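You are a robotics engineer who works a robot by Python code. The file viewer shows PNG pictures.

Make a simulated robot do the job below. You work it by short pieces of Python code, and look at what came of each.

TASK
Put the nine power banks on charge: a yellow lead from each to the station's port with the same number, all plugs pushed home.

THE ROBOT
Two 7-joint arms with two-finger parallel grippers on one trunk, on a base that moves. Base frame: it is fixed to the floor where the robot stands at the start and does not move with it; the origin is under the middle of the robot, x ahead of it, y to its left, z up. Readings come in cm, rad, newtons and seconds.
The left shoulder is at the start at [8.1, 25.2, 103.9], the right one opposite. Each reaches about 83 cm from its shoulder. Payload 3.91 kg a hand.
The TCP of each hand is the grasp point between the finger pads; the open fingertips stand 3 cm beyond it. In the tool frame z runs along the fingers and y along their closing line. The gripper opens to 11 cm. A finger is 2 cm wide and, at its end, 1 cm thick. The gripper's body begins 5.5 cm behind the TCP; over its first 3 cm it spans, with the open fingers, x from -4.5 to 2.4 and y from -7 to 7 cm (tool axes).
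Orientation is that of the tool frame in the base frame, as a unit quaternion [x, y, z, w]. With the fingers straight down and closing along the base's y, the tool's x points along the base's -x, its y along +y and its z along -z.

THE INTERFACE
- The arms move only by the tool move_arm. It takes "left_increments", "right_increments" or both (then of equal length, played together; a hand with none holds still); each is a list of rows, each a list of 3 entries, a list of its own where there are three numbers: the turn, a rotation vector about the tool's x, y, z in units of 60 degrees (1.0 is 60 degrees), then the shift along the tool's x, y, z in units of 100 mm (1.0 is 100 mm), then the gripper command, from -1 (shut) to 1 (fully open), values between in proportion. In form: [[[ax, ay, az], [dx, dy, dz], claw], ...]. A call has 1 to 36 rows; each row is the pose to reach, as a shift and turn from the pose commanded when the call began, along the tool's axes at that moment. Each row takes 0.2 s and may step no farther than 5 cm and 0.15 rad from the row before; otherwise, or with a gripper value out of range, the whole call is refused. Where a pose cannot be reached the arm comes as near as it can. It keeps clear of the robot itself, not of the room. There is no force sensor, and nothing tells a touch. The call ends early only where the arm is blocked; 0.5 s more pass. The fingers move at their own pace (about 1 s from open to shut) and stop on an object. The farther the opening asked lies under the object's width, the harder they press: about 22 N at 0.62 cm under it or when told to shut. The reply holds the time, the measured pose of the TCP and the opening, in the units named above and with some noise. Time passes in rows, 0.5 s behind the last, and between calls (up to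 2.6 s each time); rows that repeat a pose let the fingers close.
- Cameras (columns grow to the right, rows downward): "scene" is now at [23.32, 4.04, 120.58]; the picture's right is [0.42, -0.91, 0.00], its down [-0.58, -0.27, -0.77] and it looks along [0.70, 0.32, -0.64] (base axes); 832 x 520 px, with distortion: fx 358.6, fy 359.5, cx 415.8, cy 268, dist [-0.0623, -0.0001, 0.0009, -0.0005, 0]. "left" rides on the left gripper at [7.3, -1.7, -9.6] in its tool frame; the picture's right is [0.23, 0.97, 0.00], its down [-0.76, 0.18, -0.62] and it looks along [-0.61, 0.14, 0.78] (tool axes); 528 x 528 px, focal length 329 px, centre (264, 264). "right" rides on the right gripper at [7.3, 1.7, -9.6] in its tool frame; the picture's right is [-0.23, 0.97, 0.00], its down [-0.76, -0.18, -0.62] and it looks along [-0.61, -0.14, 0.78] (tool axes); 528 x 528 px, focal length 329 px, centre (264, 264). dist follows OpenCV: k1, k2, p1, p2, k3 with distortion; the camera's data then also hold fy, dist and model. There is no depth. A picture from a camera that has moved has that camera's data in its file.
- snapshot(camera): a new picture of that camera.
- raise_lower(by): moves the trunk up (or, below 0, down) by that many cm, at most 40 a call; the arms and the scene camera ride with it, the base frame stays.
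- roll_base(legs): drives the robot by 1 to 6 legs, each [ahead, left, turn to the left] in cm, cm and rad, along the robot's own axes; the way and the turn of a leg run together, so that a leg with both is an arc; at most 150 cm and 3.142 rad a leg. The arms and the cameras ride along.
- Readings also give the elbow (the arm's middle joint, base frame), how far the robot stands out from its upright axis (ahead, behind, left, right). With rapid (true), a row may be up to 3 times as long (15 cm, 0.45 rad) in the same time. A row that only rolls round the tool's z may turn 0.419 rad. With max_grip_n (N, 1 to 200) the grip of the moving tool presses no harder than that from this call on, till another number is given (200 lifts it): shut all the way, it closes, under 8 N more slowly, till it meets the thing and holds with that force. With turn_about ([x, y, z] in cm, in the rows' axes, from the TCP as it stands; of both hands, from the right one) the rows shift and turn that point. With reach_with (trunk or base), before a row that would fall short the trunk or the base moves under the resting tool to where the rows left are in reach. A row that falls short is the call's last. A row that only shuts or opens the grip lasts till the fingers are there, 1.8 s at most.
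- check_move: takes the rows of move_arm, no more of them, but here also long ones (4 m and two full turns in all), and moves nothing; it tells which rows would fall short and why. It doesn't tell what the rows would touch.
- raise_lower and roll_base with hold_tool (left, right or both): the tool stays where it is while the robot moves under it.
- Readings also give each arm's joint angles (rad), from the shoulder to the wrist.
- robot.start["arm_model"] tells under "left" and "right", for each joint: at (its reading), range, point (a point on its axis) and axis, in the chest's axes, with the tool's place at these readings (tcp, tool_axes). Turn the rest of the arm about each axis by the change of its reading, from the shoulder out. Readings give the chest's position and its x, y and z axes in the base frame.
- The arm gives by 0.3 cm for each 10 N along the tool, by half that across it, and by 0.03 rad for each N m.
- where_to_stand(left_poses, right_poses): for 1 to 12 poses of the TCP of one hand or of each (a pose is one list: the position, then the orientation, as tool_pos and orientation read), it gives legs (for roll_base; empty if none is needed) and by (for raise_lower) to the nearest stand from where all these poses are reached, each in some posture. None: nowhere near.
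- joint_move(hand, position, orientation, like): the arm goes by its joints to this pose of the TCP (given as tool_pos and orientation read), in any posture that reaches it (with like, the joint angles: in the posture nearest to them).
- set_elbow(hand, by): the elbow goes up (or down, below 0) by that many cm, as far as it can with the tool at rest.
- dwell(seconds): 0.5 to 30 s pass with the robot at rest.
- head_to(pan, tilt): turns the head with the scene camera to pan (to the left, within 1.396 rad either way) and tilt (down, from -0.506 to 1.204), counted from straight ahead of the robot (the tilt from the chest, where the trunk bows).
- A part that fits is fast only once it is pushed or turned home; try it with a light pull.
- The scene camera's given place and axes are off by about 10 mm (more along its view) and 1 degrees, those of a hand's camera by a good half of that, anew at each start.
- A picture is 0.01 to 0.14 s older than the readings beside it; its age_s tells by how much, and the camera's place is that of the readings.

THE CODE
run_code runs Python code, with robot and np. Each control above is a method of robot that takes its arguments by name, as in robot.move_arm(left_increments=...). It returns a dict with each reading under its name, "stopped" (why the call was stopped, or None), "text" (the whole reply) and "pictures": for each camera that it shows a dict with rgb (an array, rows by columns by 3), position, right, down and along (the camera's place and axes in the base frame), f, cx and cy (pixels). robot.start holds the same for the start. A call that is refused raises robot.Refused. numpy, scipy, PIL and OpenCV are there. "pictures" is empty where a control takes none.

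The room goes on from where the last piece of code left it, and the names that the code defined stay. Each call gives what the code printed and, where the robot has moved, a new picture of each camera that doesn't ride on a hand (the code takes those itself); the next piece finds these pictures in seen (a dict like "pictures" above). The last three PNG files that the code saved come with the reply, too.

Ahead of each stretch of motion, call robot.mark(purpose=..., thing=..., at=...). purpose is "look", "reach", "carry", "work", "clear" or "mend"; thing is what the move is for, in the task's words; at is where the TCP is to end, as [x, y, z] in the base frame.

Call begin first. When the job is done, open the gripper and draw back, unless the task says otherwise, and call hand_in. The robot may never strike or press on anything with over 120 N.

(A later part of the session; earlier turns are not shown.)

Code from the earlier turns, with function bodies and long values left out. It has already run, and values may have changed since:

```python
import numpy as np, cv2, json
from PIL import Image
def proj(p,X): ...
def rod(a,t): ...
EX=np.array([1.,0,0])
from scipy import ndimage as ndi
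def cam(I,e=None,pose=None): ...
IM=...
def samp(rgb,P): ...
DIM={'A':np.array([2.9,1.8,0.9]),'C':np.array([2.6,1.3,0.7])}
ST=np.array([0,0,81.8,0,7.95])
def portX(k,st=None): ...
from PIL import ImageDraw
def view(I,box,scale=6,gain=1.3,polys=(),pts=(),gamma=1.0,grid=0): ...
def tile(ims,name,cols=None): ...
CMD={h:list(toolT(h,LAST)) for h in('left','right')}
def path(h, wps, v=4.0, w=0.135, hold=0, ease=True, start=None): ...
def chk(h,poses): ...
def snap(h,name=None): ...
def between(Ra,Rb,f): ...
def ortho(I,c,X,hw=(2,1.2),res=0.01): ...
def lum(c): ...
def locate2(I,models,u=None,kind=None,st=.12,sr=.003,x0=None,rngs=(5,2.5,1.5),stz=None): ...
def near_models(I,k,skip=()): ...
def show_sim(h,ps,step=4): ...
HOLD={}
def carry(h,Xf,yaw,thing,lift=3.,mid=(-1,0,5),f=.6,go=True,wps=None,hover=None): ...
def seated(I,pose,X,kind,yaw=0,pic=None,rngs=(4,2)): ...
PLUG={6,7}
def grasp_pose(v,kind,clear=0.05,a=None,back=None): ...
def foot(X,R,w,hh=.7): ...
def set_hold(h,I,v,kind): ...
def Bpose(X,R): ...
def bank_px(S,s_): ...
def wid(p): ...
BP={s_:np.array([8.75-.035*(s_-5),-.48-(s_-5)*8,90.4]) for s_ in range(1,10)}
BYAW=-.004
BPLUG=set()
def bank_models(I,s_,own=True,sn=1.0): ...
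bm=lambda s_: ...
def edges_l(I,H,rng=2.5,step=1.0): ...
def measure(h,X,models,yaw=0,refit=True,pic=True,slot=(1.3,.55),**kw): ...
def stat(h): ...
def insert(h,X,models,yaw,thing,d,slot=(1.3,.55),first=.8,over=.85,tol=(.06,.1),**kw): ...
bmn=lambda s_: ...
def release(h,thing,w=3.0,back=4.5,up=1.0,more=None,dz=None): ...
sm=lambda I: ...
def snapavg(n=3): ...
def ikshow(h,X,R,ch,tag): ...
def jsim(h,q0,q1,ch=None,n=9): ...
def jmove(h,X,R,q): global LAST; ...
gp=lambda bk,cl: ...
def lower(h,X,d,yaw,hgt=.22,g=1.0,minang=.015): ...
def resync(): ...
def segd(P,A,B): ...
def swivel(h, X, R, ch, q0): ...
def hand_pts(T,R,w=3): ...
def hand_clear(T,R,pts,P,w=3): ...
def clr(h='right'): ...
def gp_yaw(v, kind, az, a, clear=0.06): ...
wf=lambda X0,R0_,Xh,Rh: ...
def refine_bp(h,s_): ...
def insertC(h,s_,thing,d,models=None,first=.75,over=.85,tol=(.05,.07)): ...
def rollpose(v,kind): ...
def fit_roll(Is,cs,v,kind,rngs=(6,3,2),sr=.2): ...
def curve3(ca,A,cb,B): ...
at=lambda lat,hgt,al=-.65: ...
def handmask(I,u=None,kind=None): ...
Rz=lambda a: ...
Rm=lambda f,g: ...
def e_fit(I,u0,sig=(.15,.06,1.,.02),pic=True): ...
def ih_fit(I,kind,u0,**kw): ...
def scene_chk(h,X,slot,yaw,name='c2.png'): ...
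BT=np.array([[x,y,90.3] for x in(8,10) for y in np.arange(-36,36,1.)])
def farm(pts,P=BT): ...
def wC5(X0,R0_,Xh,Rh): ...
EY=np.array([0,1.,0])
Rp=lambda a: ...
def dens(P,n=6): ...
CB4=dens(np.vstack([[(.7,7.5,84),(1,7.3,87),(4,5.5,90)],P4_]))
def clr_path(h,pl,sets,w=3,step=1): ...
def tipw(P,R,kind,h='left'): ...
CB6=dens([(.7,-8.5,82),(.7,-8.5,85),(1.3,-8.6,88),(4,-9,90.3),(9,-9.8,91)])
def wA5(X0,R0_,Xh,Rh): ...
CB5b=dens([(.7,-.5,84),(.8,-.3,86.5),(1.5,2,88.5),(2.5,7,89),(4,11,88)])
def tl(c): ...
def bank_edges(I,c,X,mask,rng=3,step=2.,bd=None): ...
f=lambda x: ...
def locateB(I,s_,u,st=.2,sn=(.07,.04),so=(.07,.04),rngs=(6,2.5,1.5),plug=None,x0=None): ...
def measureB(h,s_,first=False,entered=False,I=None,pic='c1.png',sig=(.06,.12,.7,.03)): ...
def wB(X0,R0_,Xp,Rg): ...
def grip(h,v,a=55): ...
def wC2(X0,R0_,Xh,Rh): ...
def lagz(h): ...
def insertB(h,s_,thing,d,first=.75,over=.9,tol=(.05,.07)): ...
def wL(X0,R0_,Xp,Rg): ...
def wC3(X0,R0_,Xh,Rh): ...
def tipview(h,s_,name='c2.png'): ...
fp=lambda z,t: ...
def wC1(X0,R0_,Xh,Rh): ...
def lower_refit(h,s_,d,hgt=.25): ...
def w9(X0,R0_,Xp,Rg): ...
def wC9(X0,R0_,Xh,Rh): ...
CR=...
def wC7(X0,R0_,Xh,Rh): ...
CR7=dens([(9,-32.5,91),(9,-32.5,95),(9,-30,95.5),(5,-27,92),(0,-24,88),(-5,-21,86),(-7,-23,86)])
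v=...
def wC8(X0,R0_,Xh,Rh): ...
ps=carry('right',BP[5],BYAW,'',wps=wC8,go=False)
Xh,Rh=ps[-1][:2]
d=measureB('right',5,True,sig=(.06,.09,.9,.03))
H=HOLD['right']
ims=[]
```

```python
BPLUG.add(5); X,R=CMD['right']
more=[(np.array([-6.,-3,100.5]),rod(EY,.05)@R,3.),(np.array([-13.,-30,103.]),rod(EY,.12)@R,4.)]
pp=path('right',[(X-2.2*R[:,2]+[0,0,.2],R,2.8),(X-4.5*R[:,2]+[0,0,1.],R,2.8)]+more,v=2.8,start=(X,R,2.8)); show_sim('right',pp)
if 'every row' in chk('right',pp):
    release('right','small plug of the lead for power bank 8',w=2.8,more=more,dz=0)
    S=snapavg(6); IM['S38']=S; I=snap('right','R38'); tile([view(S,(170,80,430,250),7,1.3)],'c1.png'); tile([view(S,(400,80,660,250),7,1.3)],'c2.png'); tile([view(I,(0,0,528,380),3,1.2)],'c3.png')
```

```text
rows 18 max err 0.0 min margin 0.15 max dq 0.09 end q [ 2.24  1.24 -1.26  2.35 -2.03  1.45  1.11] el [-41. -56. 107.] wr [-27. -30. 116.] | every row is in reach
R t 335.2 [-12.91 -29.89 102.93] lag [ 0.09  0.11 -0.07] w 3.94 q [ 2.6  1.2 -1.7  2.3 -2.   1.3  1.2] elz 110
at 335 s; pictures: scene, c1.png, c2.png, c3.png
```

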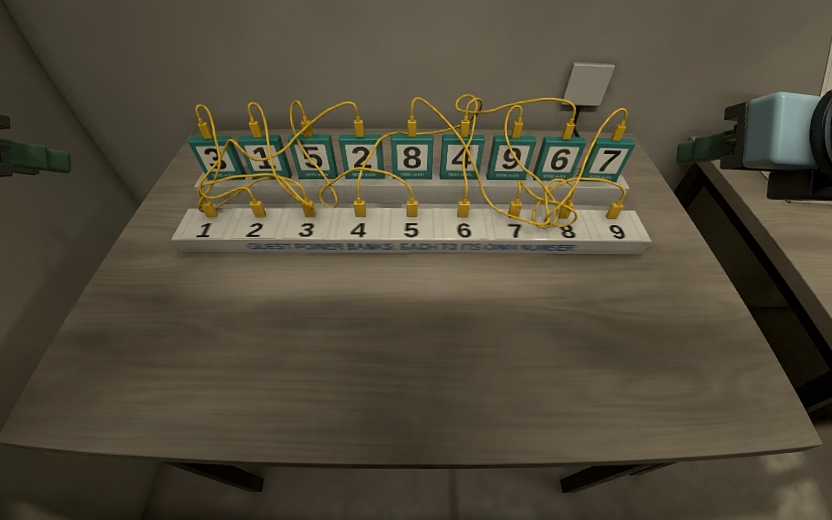

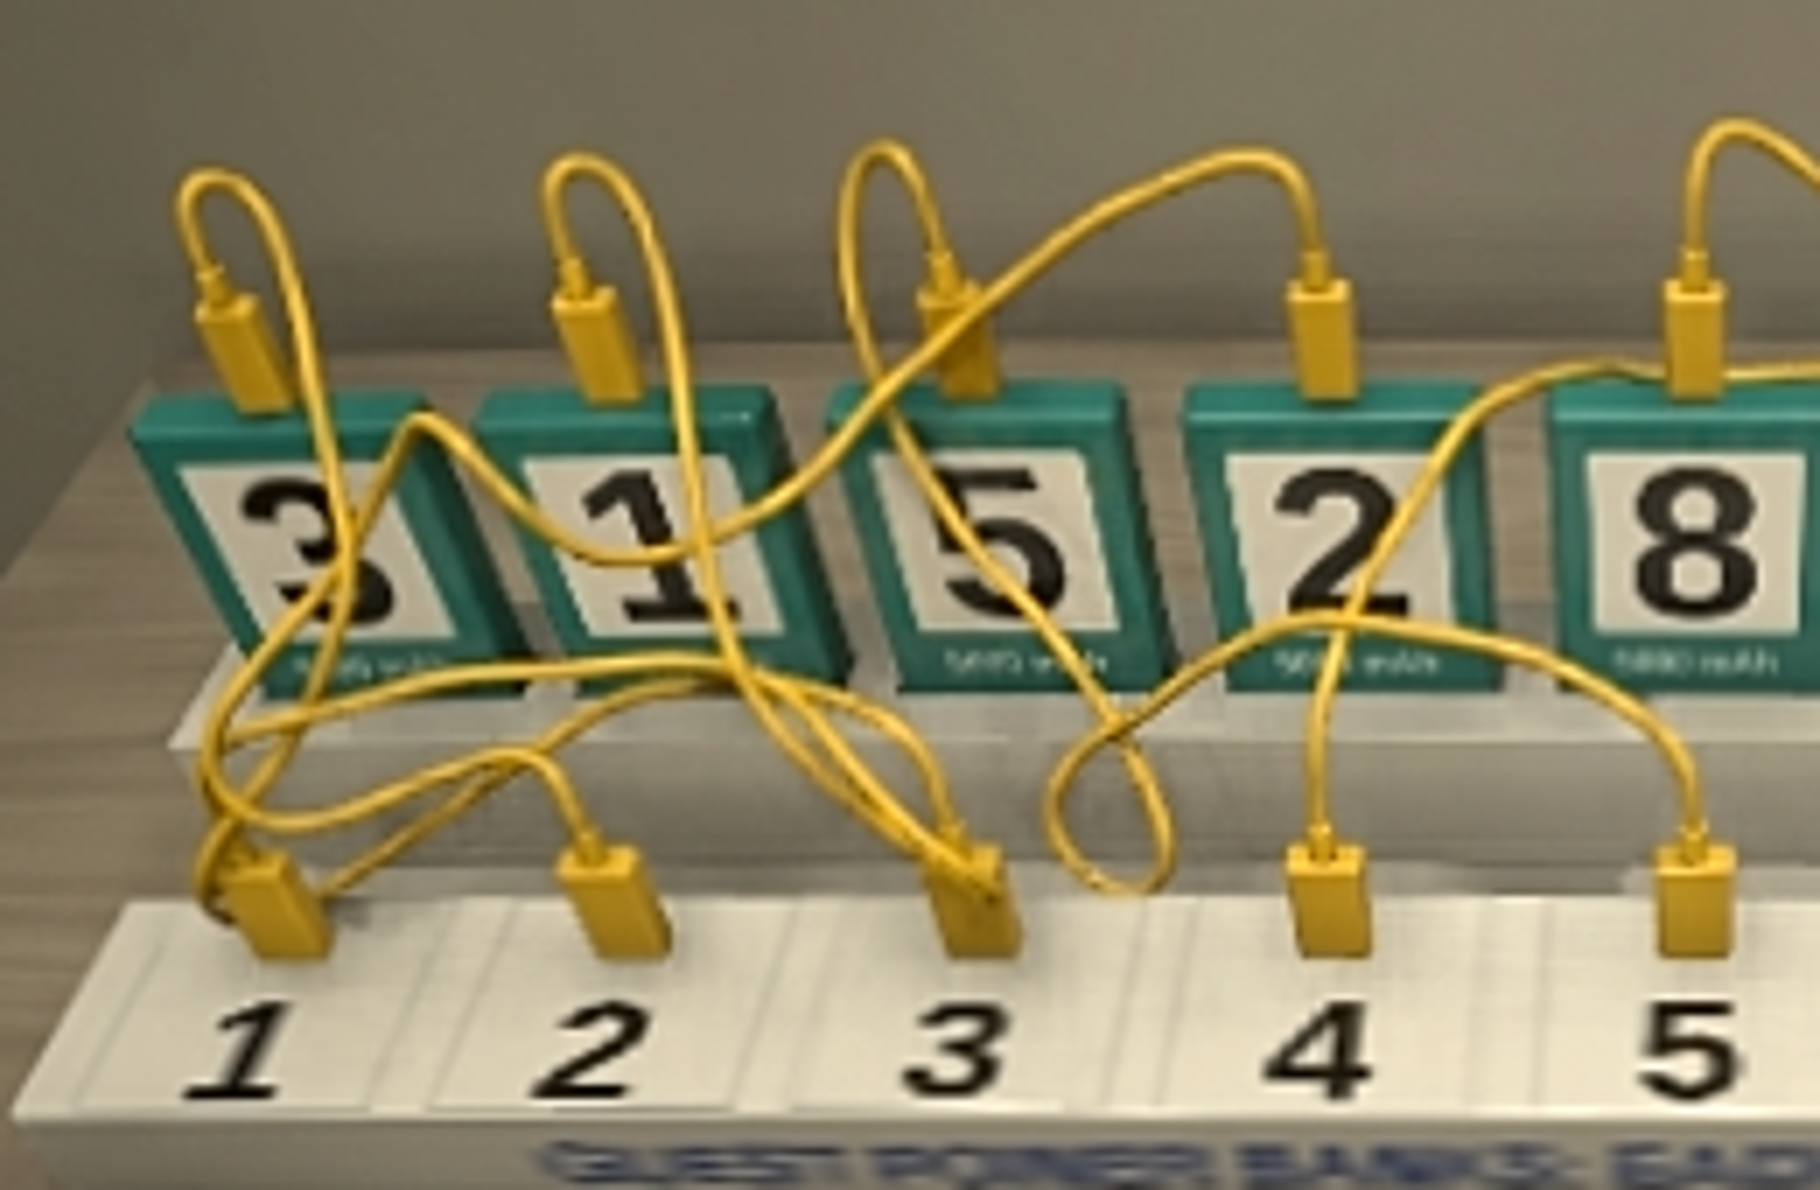

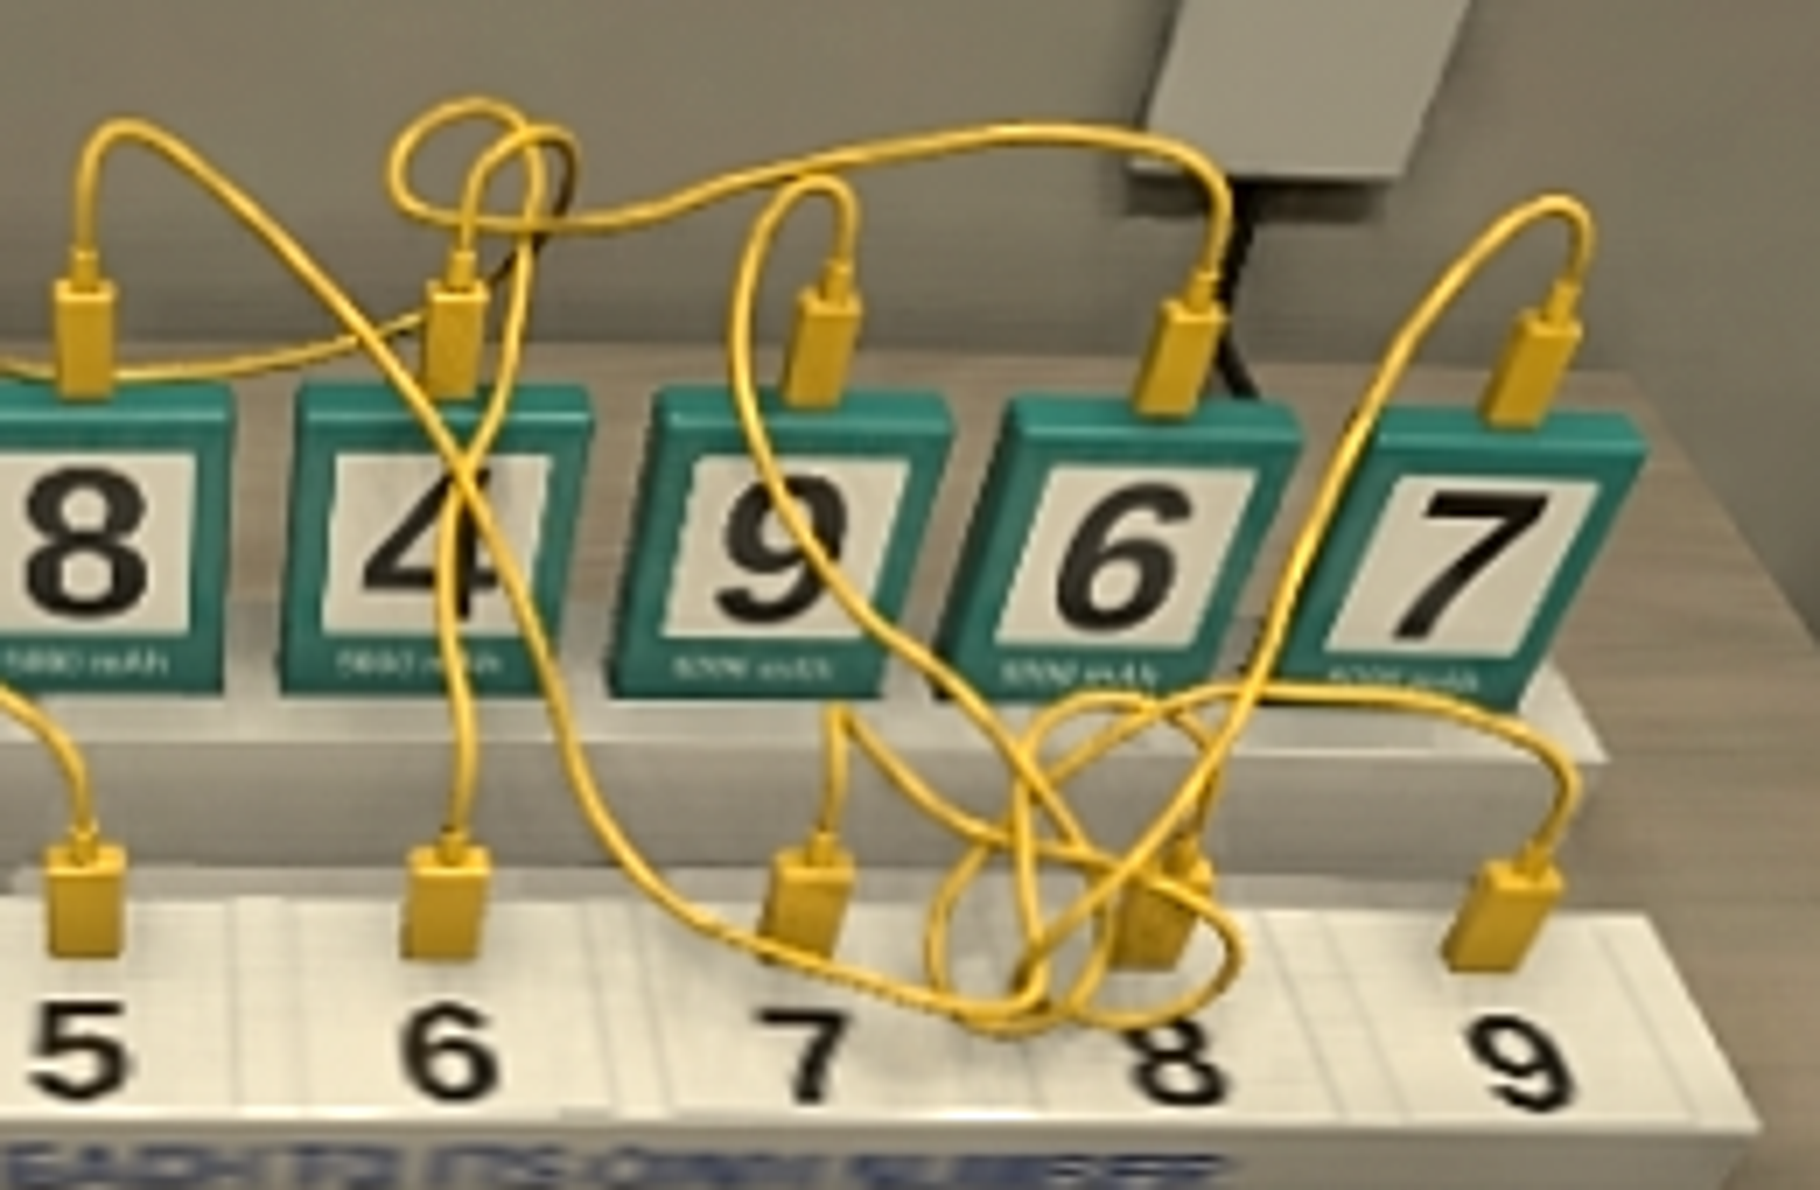

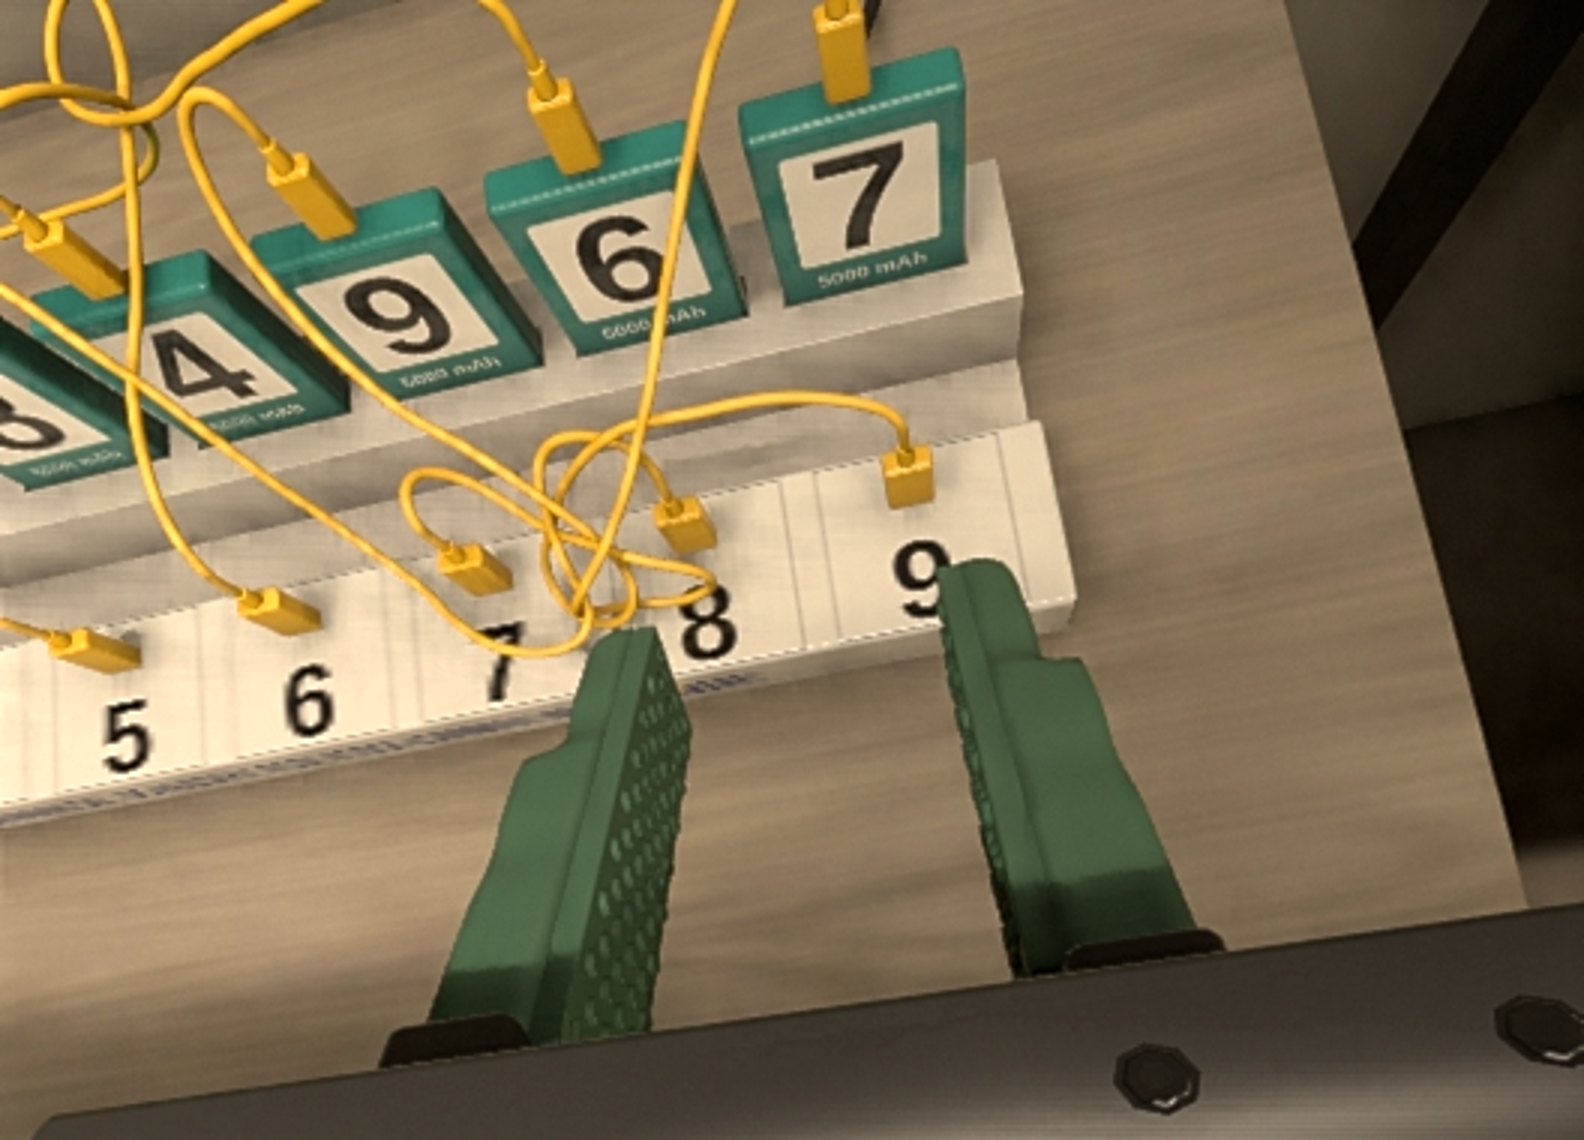

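```python
S=snapavg(10); cs=cam(S); res=.02
def front(X,xoff,z0,z1):
    ys=np.arange(1.6,-1.6,-res); zs=np.arange(z1,z0,-res); G=np.stack([np.full((len(zs),len(ys)),X[0]+xoff),X[1]+ys[None]+0*zs[:,None],X[2]+zs[:,None]+0*ys],-1)
    return samp(S.rgb,proj(cs,G.reshape(-1,3)).reshape(len(zs),len(ys),2)),zs,ys
ims=[];out=[]
for kind,Xs in(('C',[BP[s] for s in range(1,10)]),('A',[portX(k) for k in range(1,10)])):
    for i,X in enumerate(Xs):
        o,zs,ys=front(X,-DIM[kind][2]/2,-1.6,4.); p=o[:,np.abs(ys)<.3].mean(1); m=np.abs(zs)<.6
        g=(p[:,0]-p[:,2]) if kind=='C' else -p[:,2]; dg=np.clip(-np.gradient(ndi.gaussian_filter1d(g,3)),0,None)*m; w=np.clip(dg-.5*dg.max(),0,None); zb=(w*zs).sum()/w.sum()
        zl=np.nan
        if kind=='C':
            q=o[:,np.abs(ys)<1.5].mean(1)[:,0]; m2=(zs<-.7)&(zs>-1.55); dq=np.clip(np.gradient(ndi.gaussian_filter1d(q,3)),0,None)*m2; w=np.clip(dq-.5*dq.max(),0,None); zl=(w*zs).sum()/w.sum()
        out.append((kind,i+1,round(zb,2),round(zb-zl,2)))
        im=Image.fromarray(np.clip(o*1.3,0,255).astype(np.uint8)); d_=ImageDraw.Draw(im)
        for z in(0,DIM[kind][0]): d_.line([(0,(4-z)/res),(25,(4-z)/res)],fill='red'); d_.line([(135,(4-z)/res),(160,(4-z)/res)],fill='red')
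        ims.append(im.resize((208,364),Image.BICUBIC))
print(out); tile(ims,'c1.png',cols=9)
for h in('left','right'):
    I=snap(h); pose,x_,r_,cnt=locate2(I,near_models(I,0,PLUG),st=.2); c=cam(I,pose=pose); r=[]
    for kind,Xs,yw in(('A',{k:portX(k) for k in range(1,10)},ST[3]),('C',BP,BYAW)):
        for k,X in Xs.items():
            p=proj(c,X+[0,0,1.3])
            if 25<p[0]<500 and 20<p[1]<300:
                try: r.append((kind,k,seated(I,pose,X,kind,yw,rngs=(3,2))[0][2].round(2)))
                except Exception as e: pass
    print(h,[(a,b,float(c_)) for a,b,c_ in r])
```

```text
[('C', 1, np.float64(0.04), np.float64(1.28)), ('C', 2, np.float64(0.02), np.float64(1.28)), ('C', 3, np.float64(0.05), np.float64(1.26)), ('C', 4, np.float64(0.06), np.float64(1.36)), ('C', 5, np.float64(0.05), np.float64(1.35)), ('C', 6, np.float64(0.14), np.float64(1.41)), ('C', 7, np.float64(0.05), np.float64(1.24)), ('C', 8, np.float64(0.08), np.float64(1.31)), ('C', 9, np.float64(0.04), np.float64(1.29)), ('A', 1, np.float64(0.06), np.float64(nan)), ('A', 2, np.float64(0.01), np.float64(nan)), ('A', 3, np.float64(0.03), np.float64(nan)), ('A', 4, np.float64(0.06), np.float64(nan)), ('A', 5, np.float64(0.09), np.float64(nan)), ('A', 6, np.float64(0.06), np.float64(nan)), ('A', 7, np.float64(0.09), np.float64(nan)), ('A', 8, np.float64(0.0), np.float64(nan)), ('A', 9, np.float64(0.1), np.float64(nan))]
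left [('A', 1, 0.13), ('A', 2, 0.04), ('A', 3, 0.11), ('C', 2, -0.03)]
right [('A', 5, 0.09), ('A', 6, 0.08), ('A', 7, 0.07), ('A', 8, 0.05), ('A', 9, 0.07), ('C', 6, -0.04), ('C', 7, 0.04), ('C', 8, 0.06)]
at 335 s; pictures: c1.png
```

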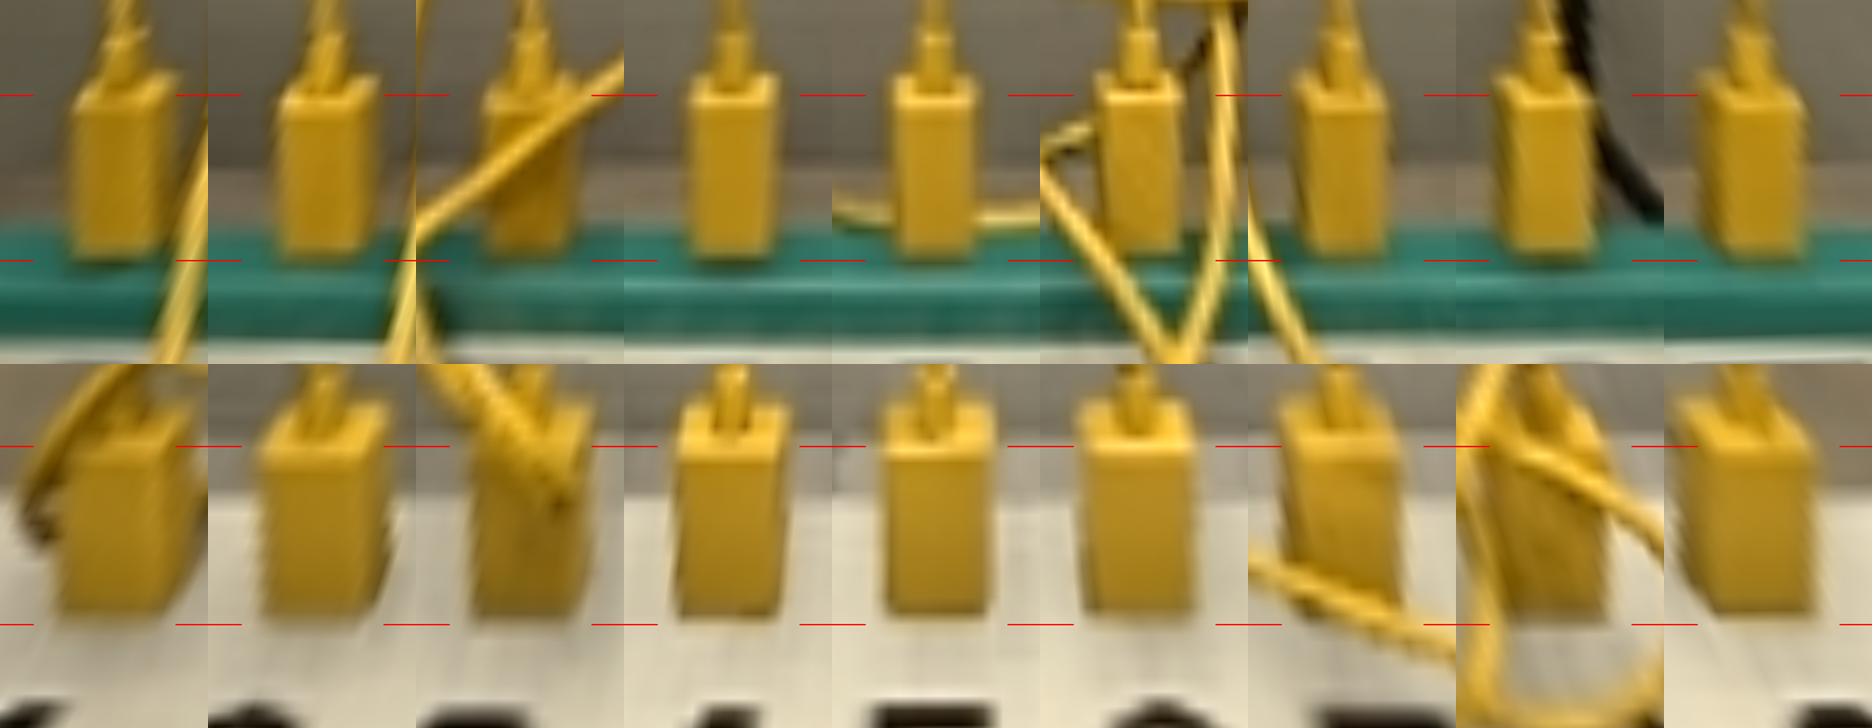

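```python
ims=[]
seq=[(I_,p_,s_) for (I_,p_) in HOLD['right']['ims'][:2] for s_ in(4,6)]+[(I_,p_,s_) for (I_,p_) in HOLD['left']['ims'][:2] for s_ in(1,)]
for I_,p_,s_ in seq:
    c=cam(I_,pose=p_); o=ortho(I_,c,BP[s_],(1.5,1.3),.01); im=Image.fromarray(np.clip(o*1.3,0,255).astype(np.uint8)); d_=ImageDraw.Draw(im)
    d_.line([(150-62.4,130),(150-62.4,130+35.4),(150+62.4,130+35.4),(150+62.4,130)],fill='red'); d_.line([(0,130-64),(40,130-64)],fill='cyan'); d_.line([(260,130-64),(300,130-64)],fill='cyan')
    ims.append(im.resize((600,520),Image.BICUBIC))
    sgn=np.sign(c['position'][1]-BP[s_][1]); t=np.arange(-.3,.3,.005)
    def edge(P0,n,tg):
        G=P0+n*t[:,None,None]+tg*np.linspace(-1,1,9)[None,:,None]; g=samp(I_.rgb,proj(c,G.reshape(-1,3)).reshape(len(t),9,2)).mean(1)[:,0]; dg=np.clip(-np.gradient(ndi.gaussian_filter1d(g,4)),0,None); w=np.clip(dg-.4*dg.max(),0,None); return (w*t).sum()/w.sum()
    ef=edge(BP[s_]+[-.354,0,0],-EX,EY*.35); es=edge(BP[s_]+[0,sgn*.624,0],sgn*EY,EX*.15); r=BP[s_]-c['position']
    print(I_.cam,s_,'front edge out by',round(ef,3),'side edge out by',round(es,3),'sens',round(r[0]/-r[2],2),round(abs(r[1]/r[2]),2))
tile(ims,'c1.png',cols=3)
```

```text
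right 4 front edge out by -0.004 side edge out by -0.077 sens 0.39 0.55
right 6 front edge out by -0.023 side edge out by -0.108 sens 0.39 0.39
right 4 front edge out by -0.014 side edge out by -0.046 sens 0.42 0.61
right 6 front edge out by -0.031 side edge out by -0.043 sens 0.42 0.41
left 1 front edge out by -0.03 side edge out by -0.072 sens 0.43 0.38
left 1 front edge out by -0.032 side edge out by -0.055 sens 0.51 0.43
at 335 s; pictures: c1.png
```

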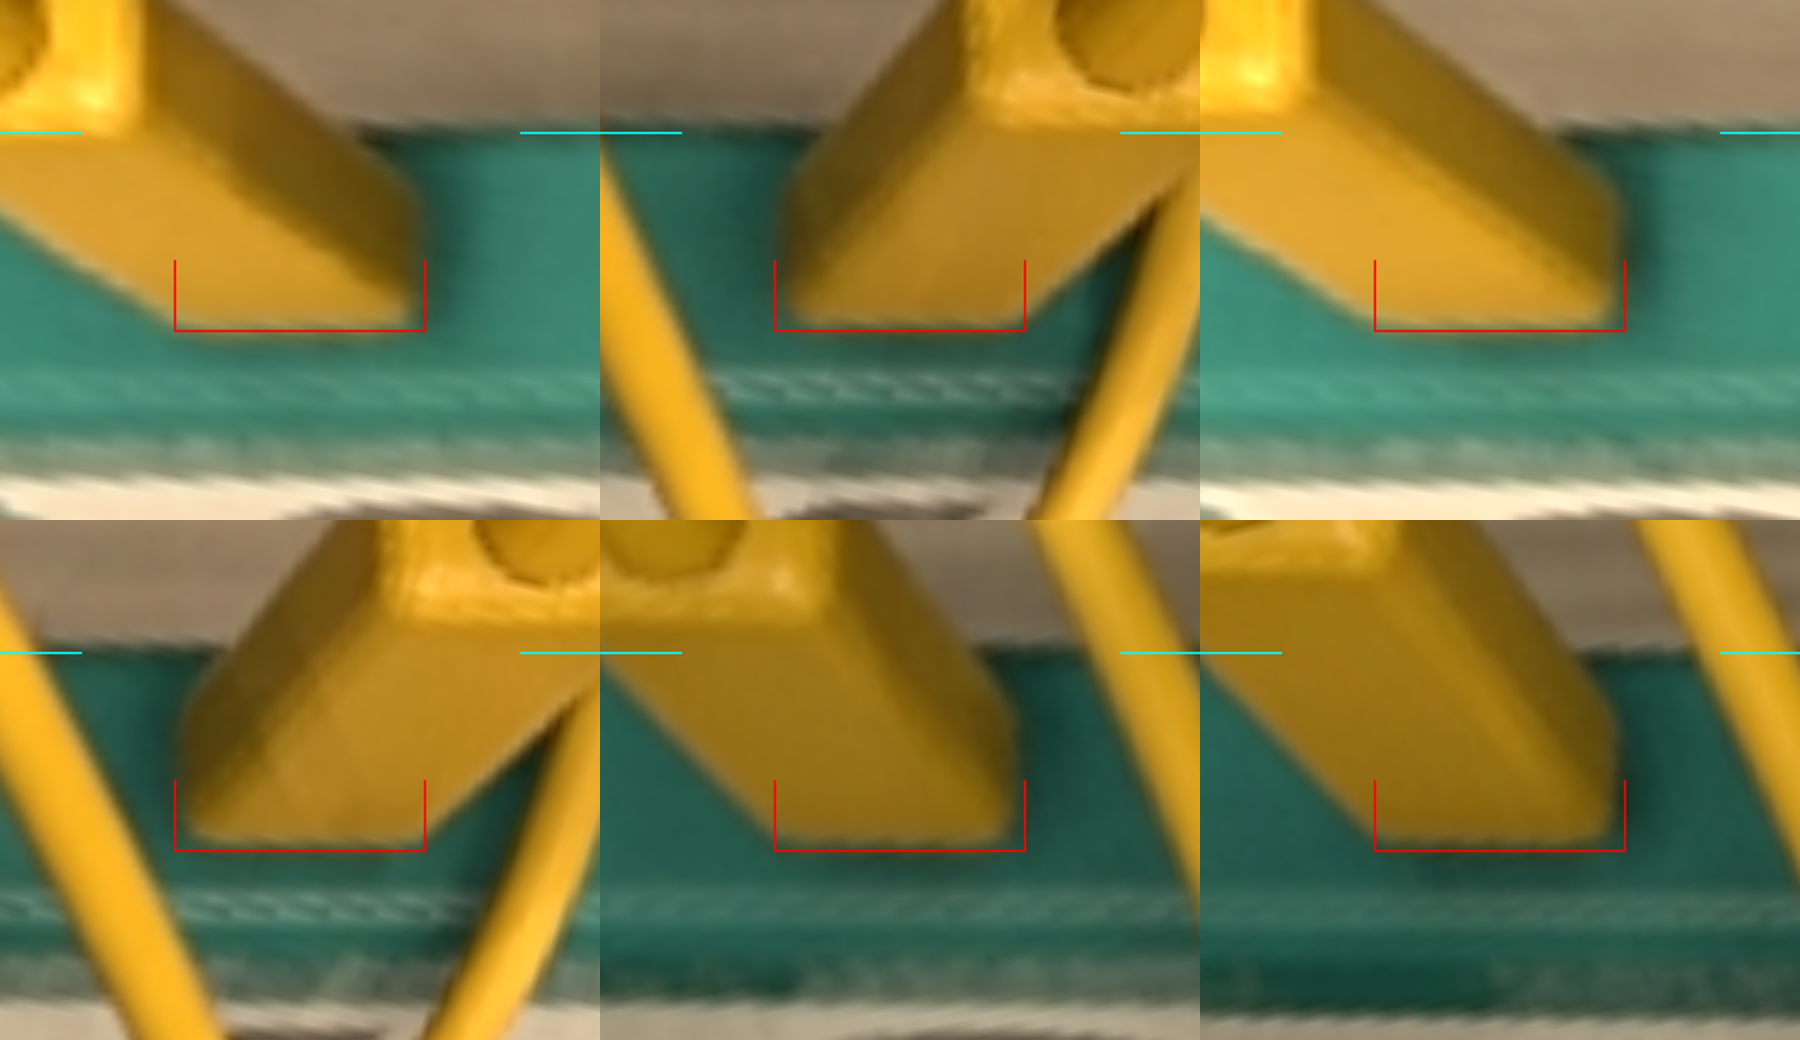

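Request:
hand_in()

```text
Handed in.
```

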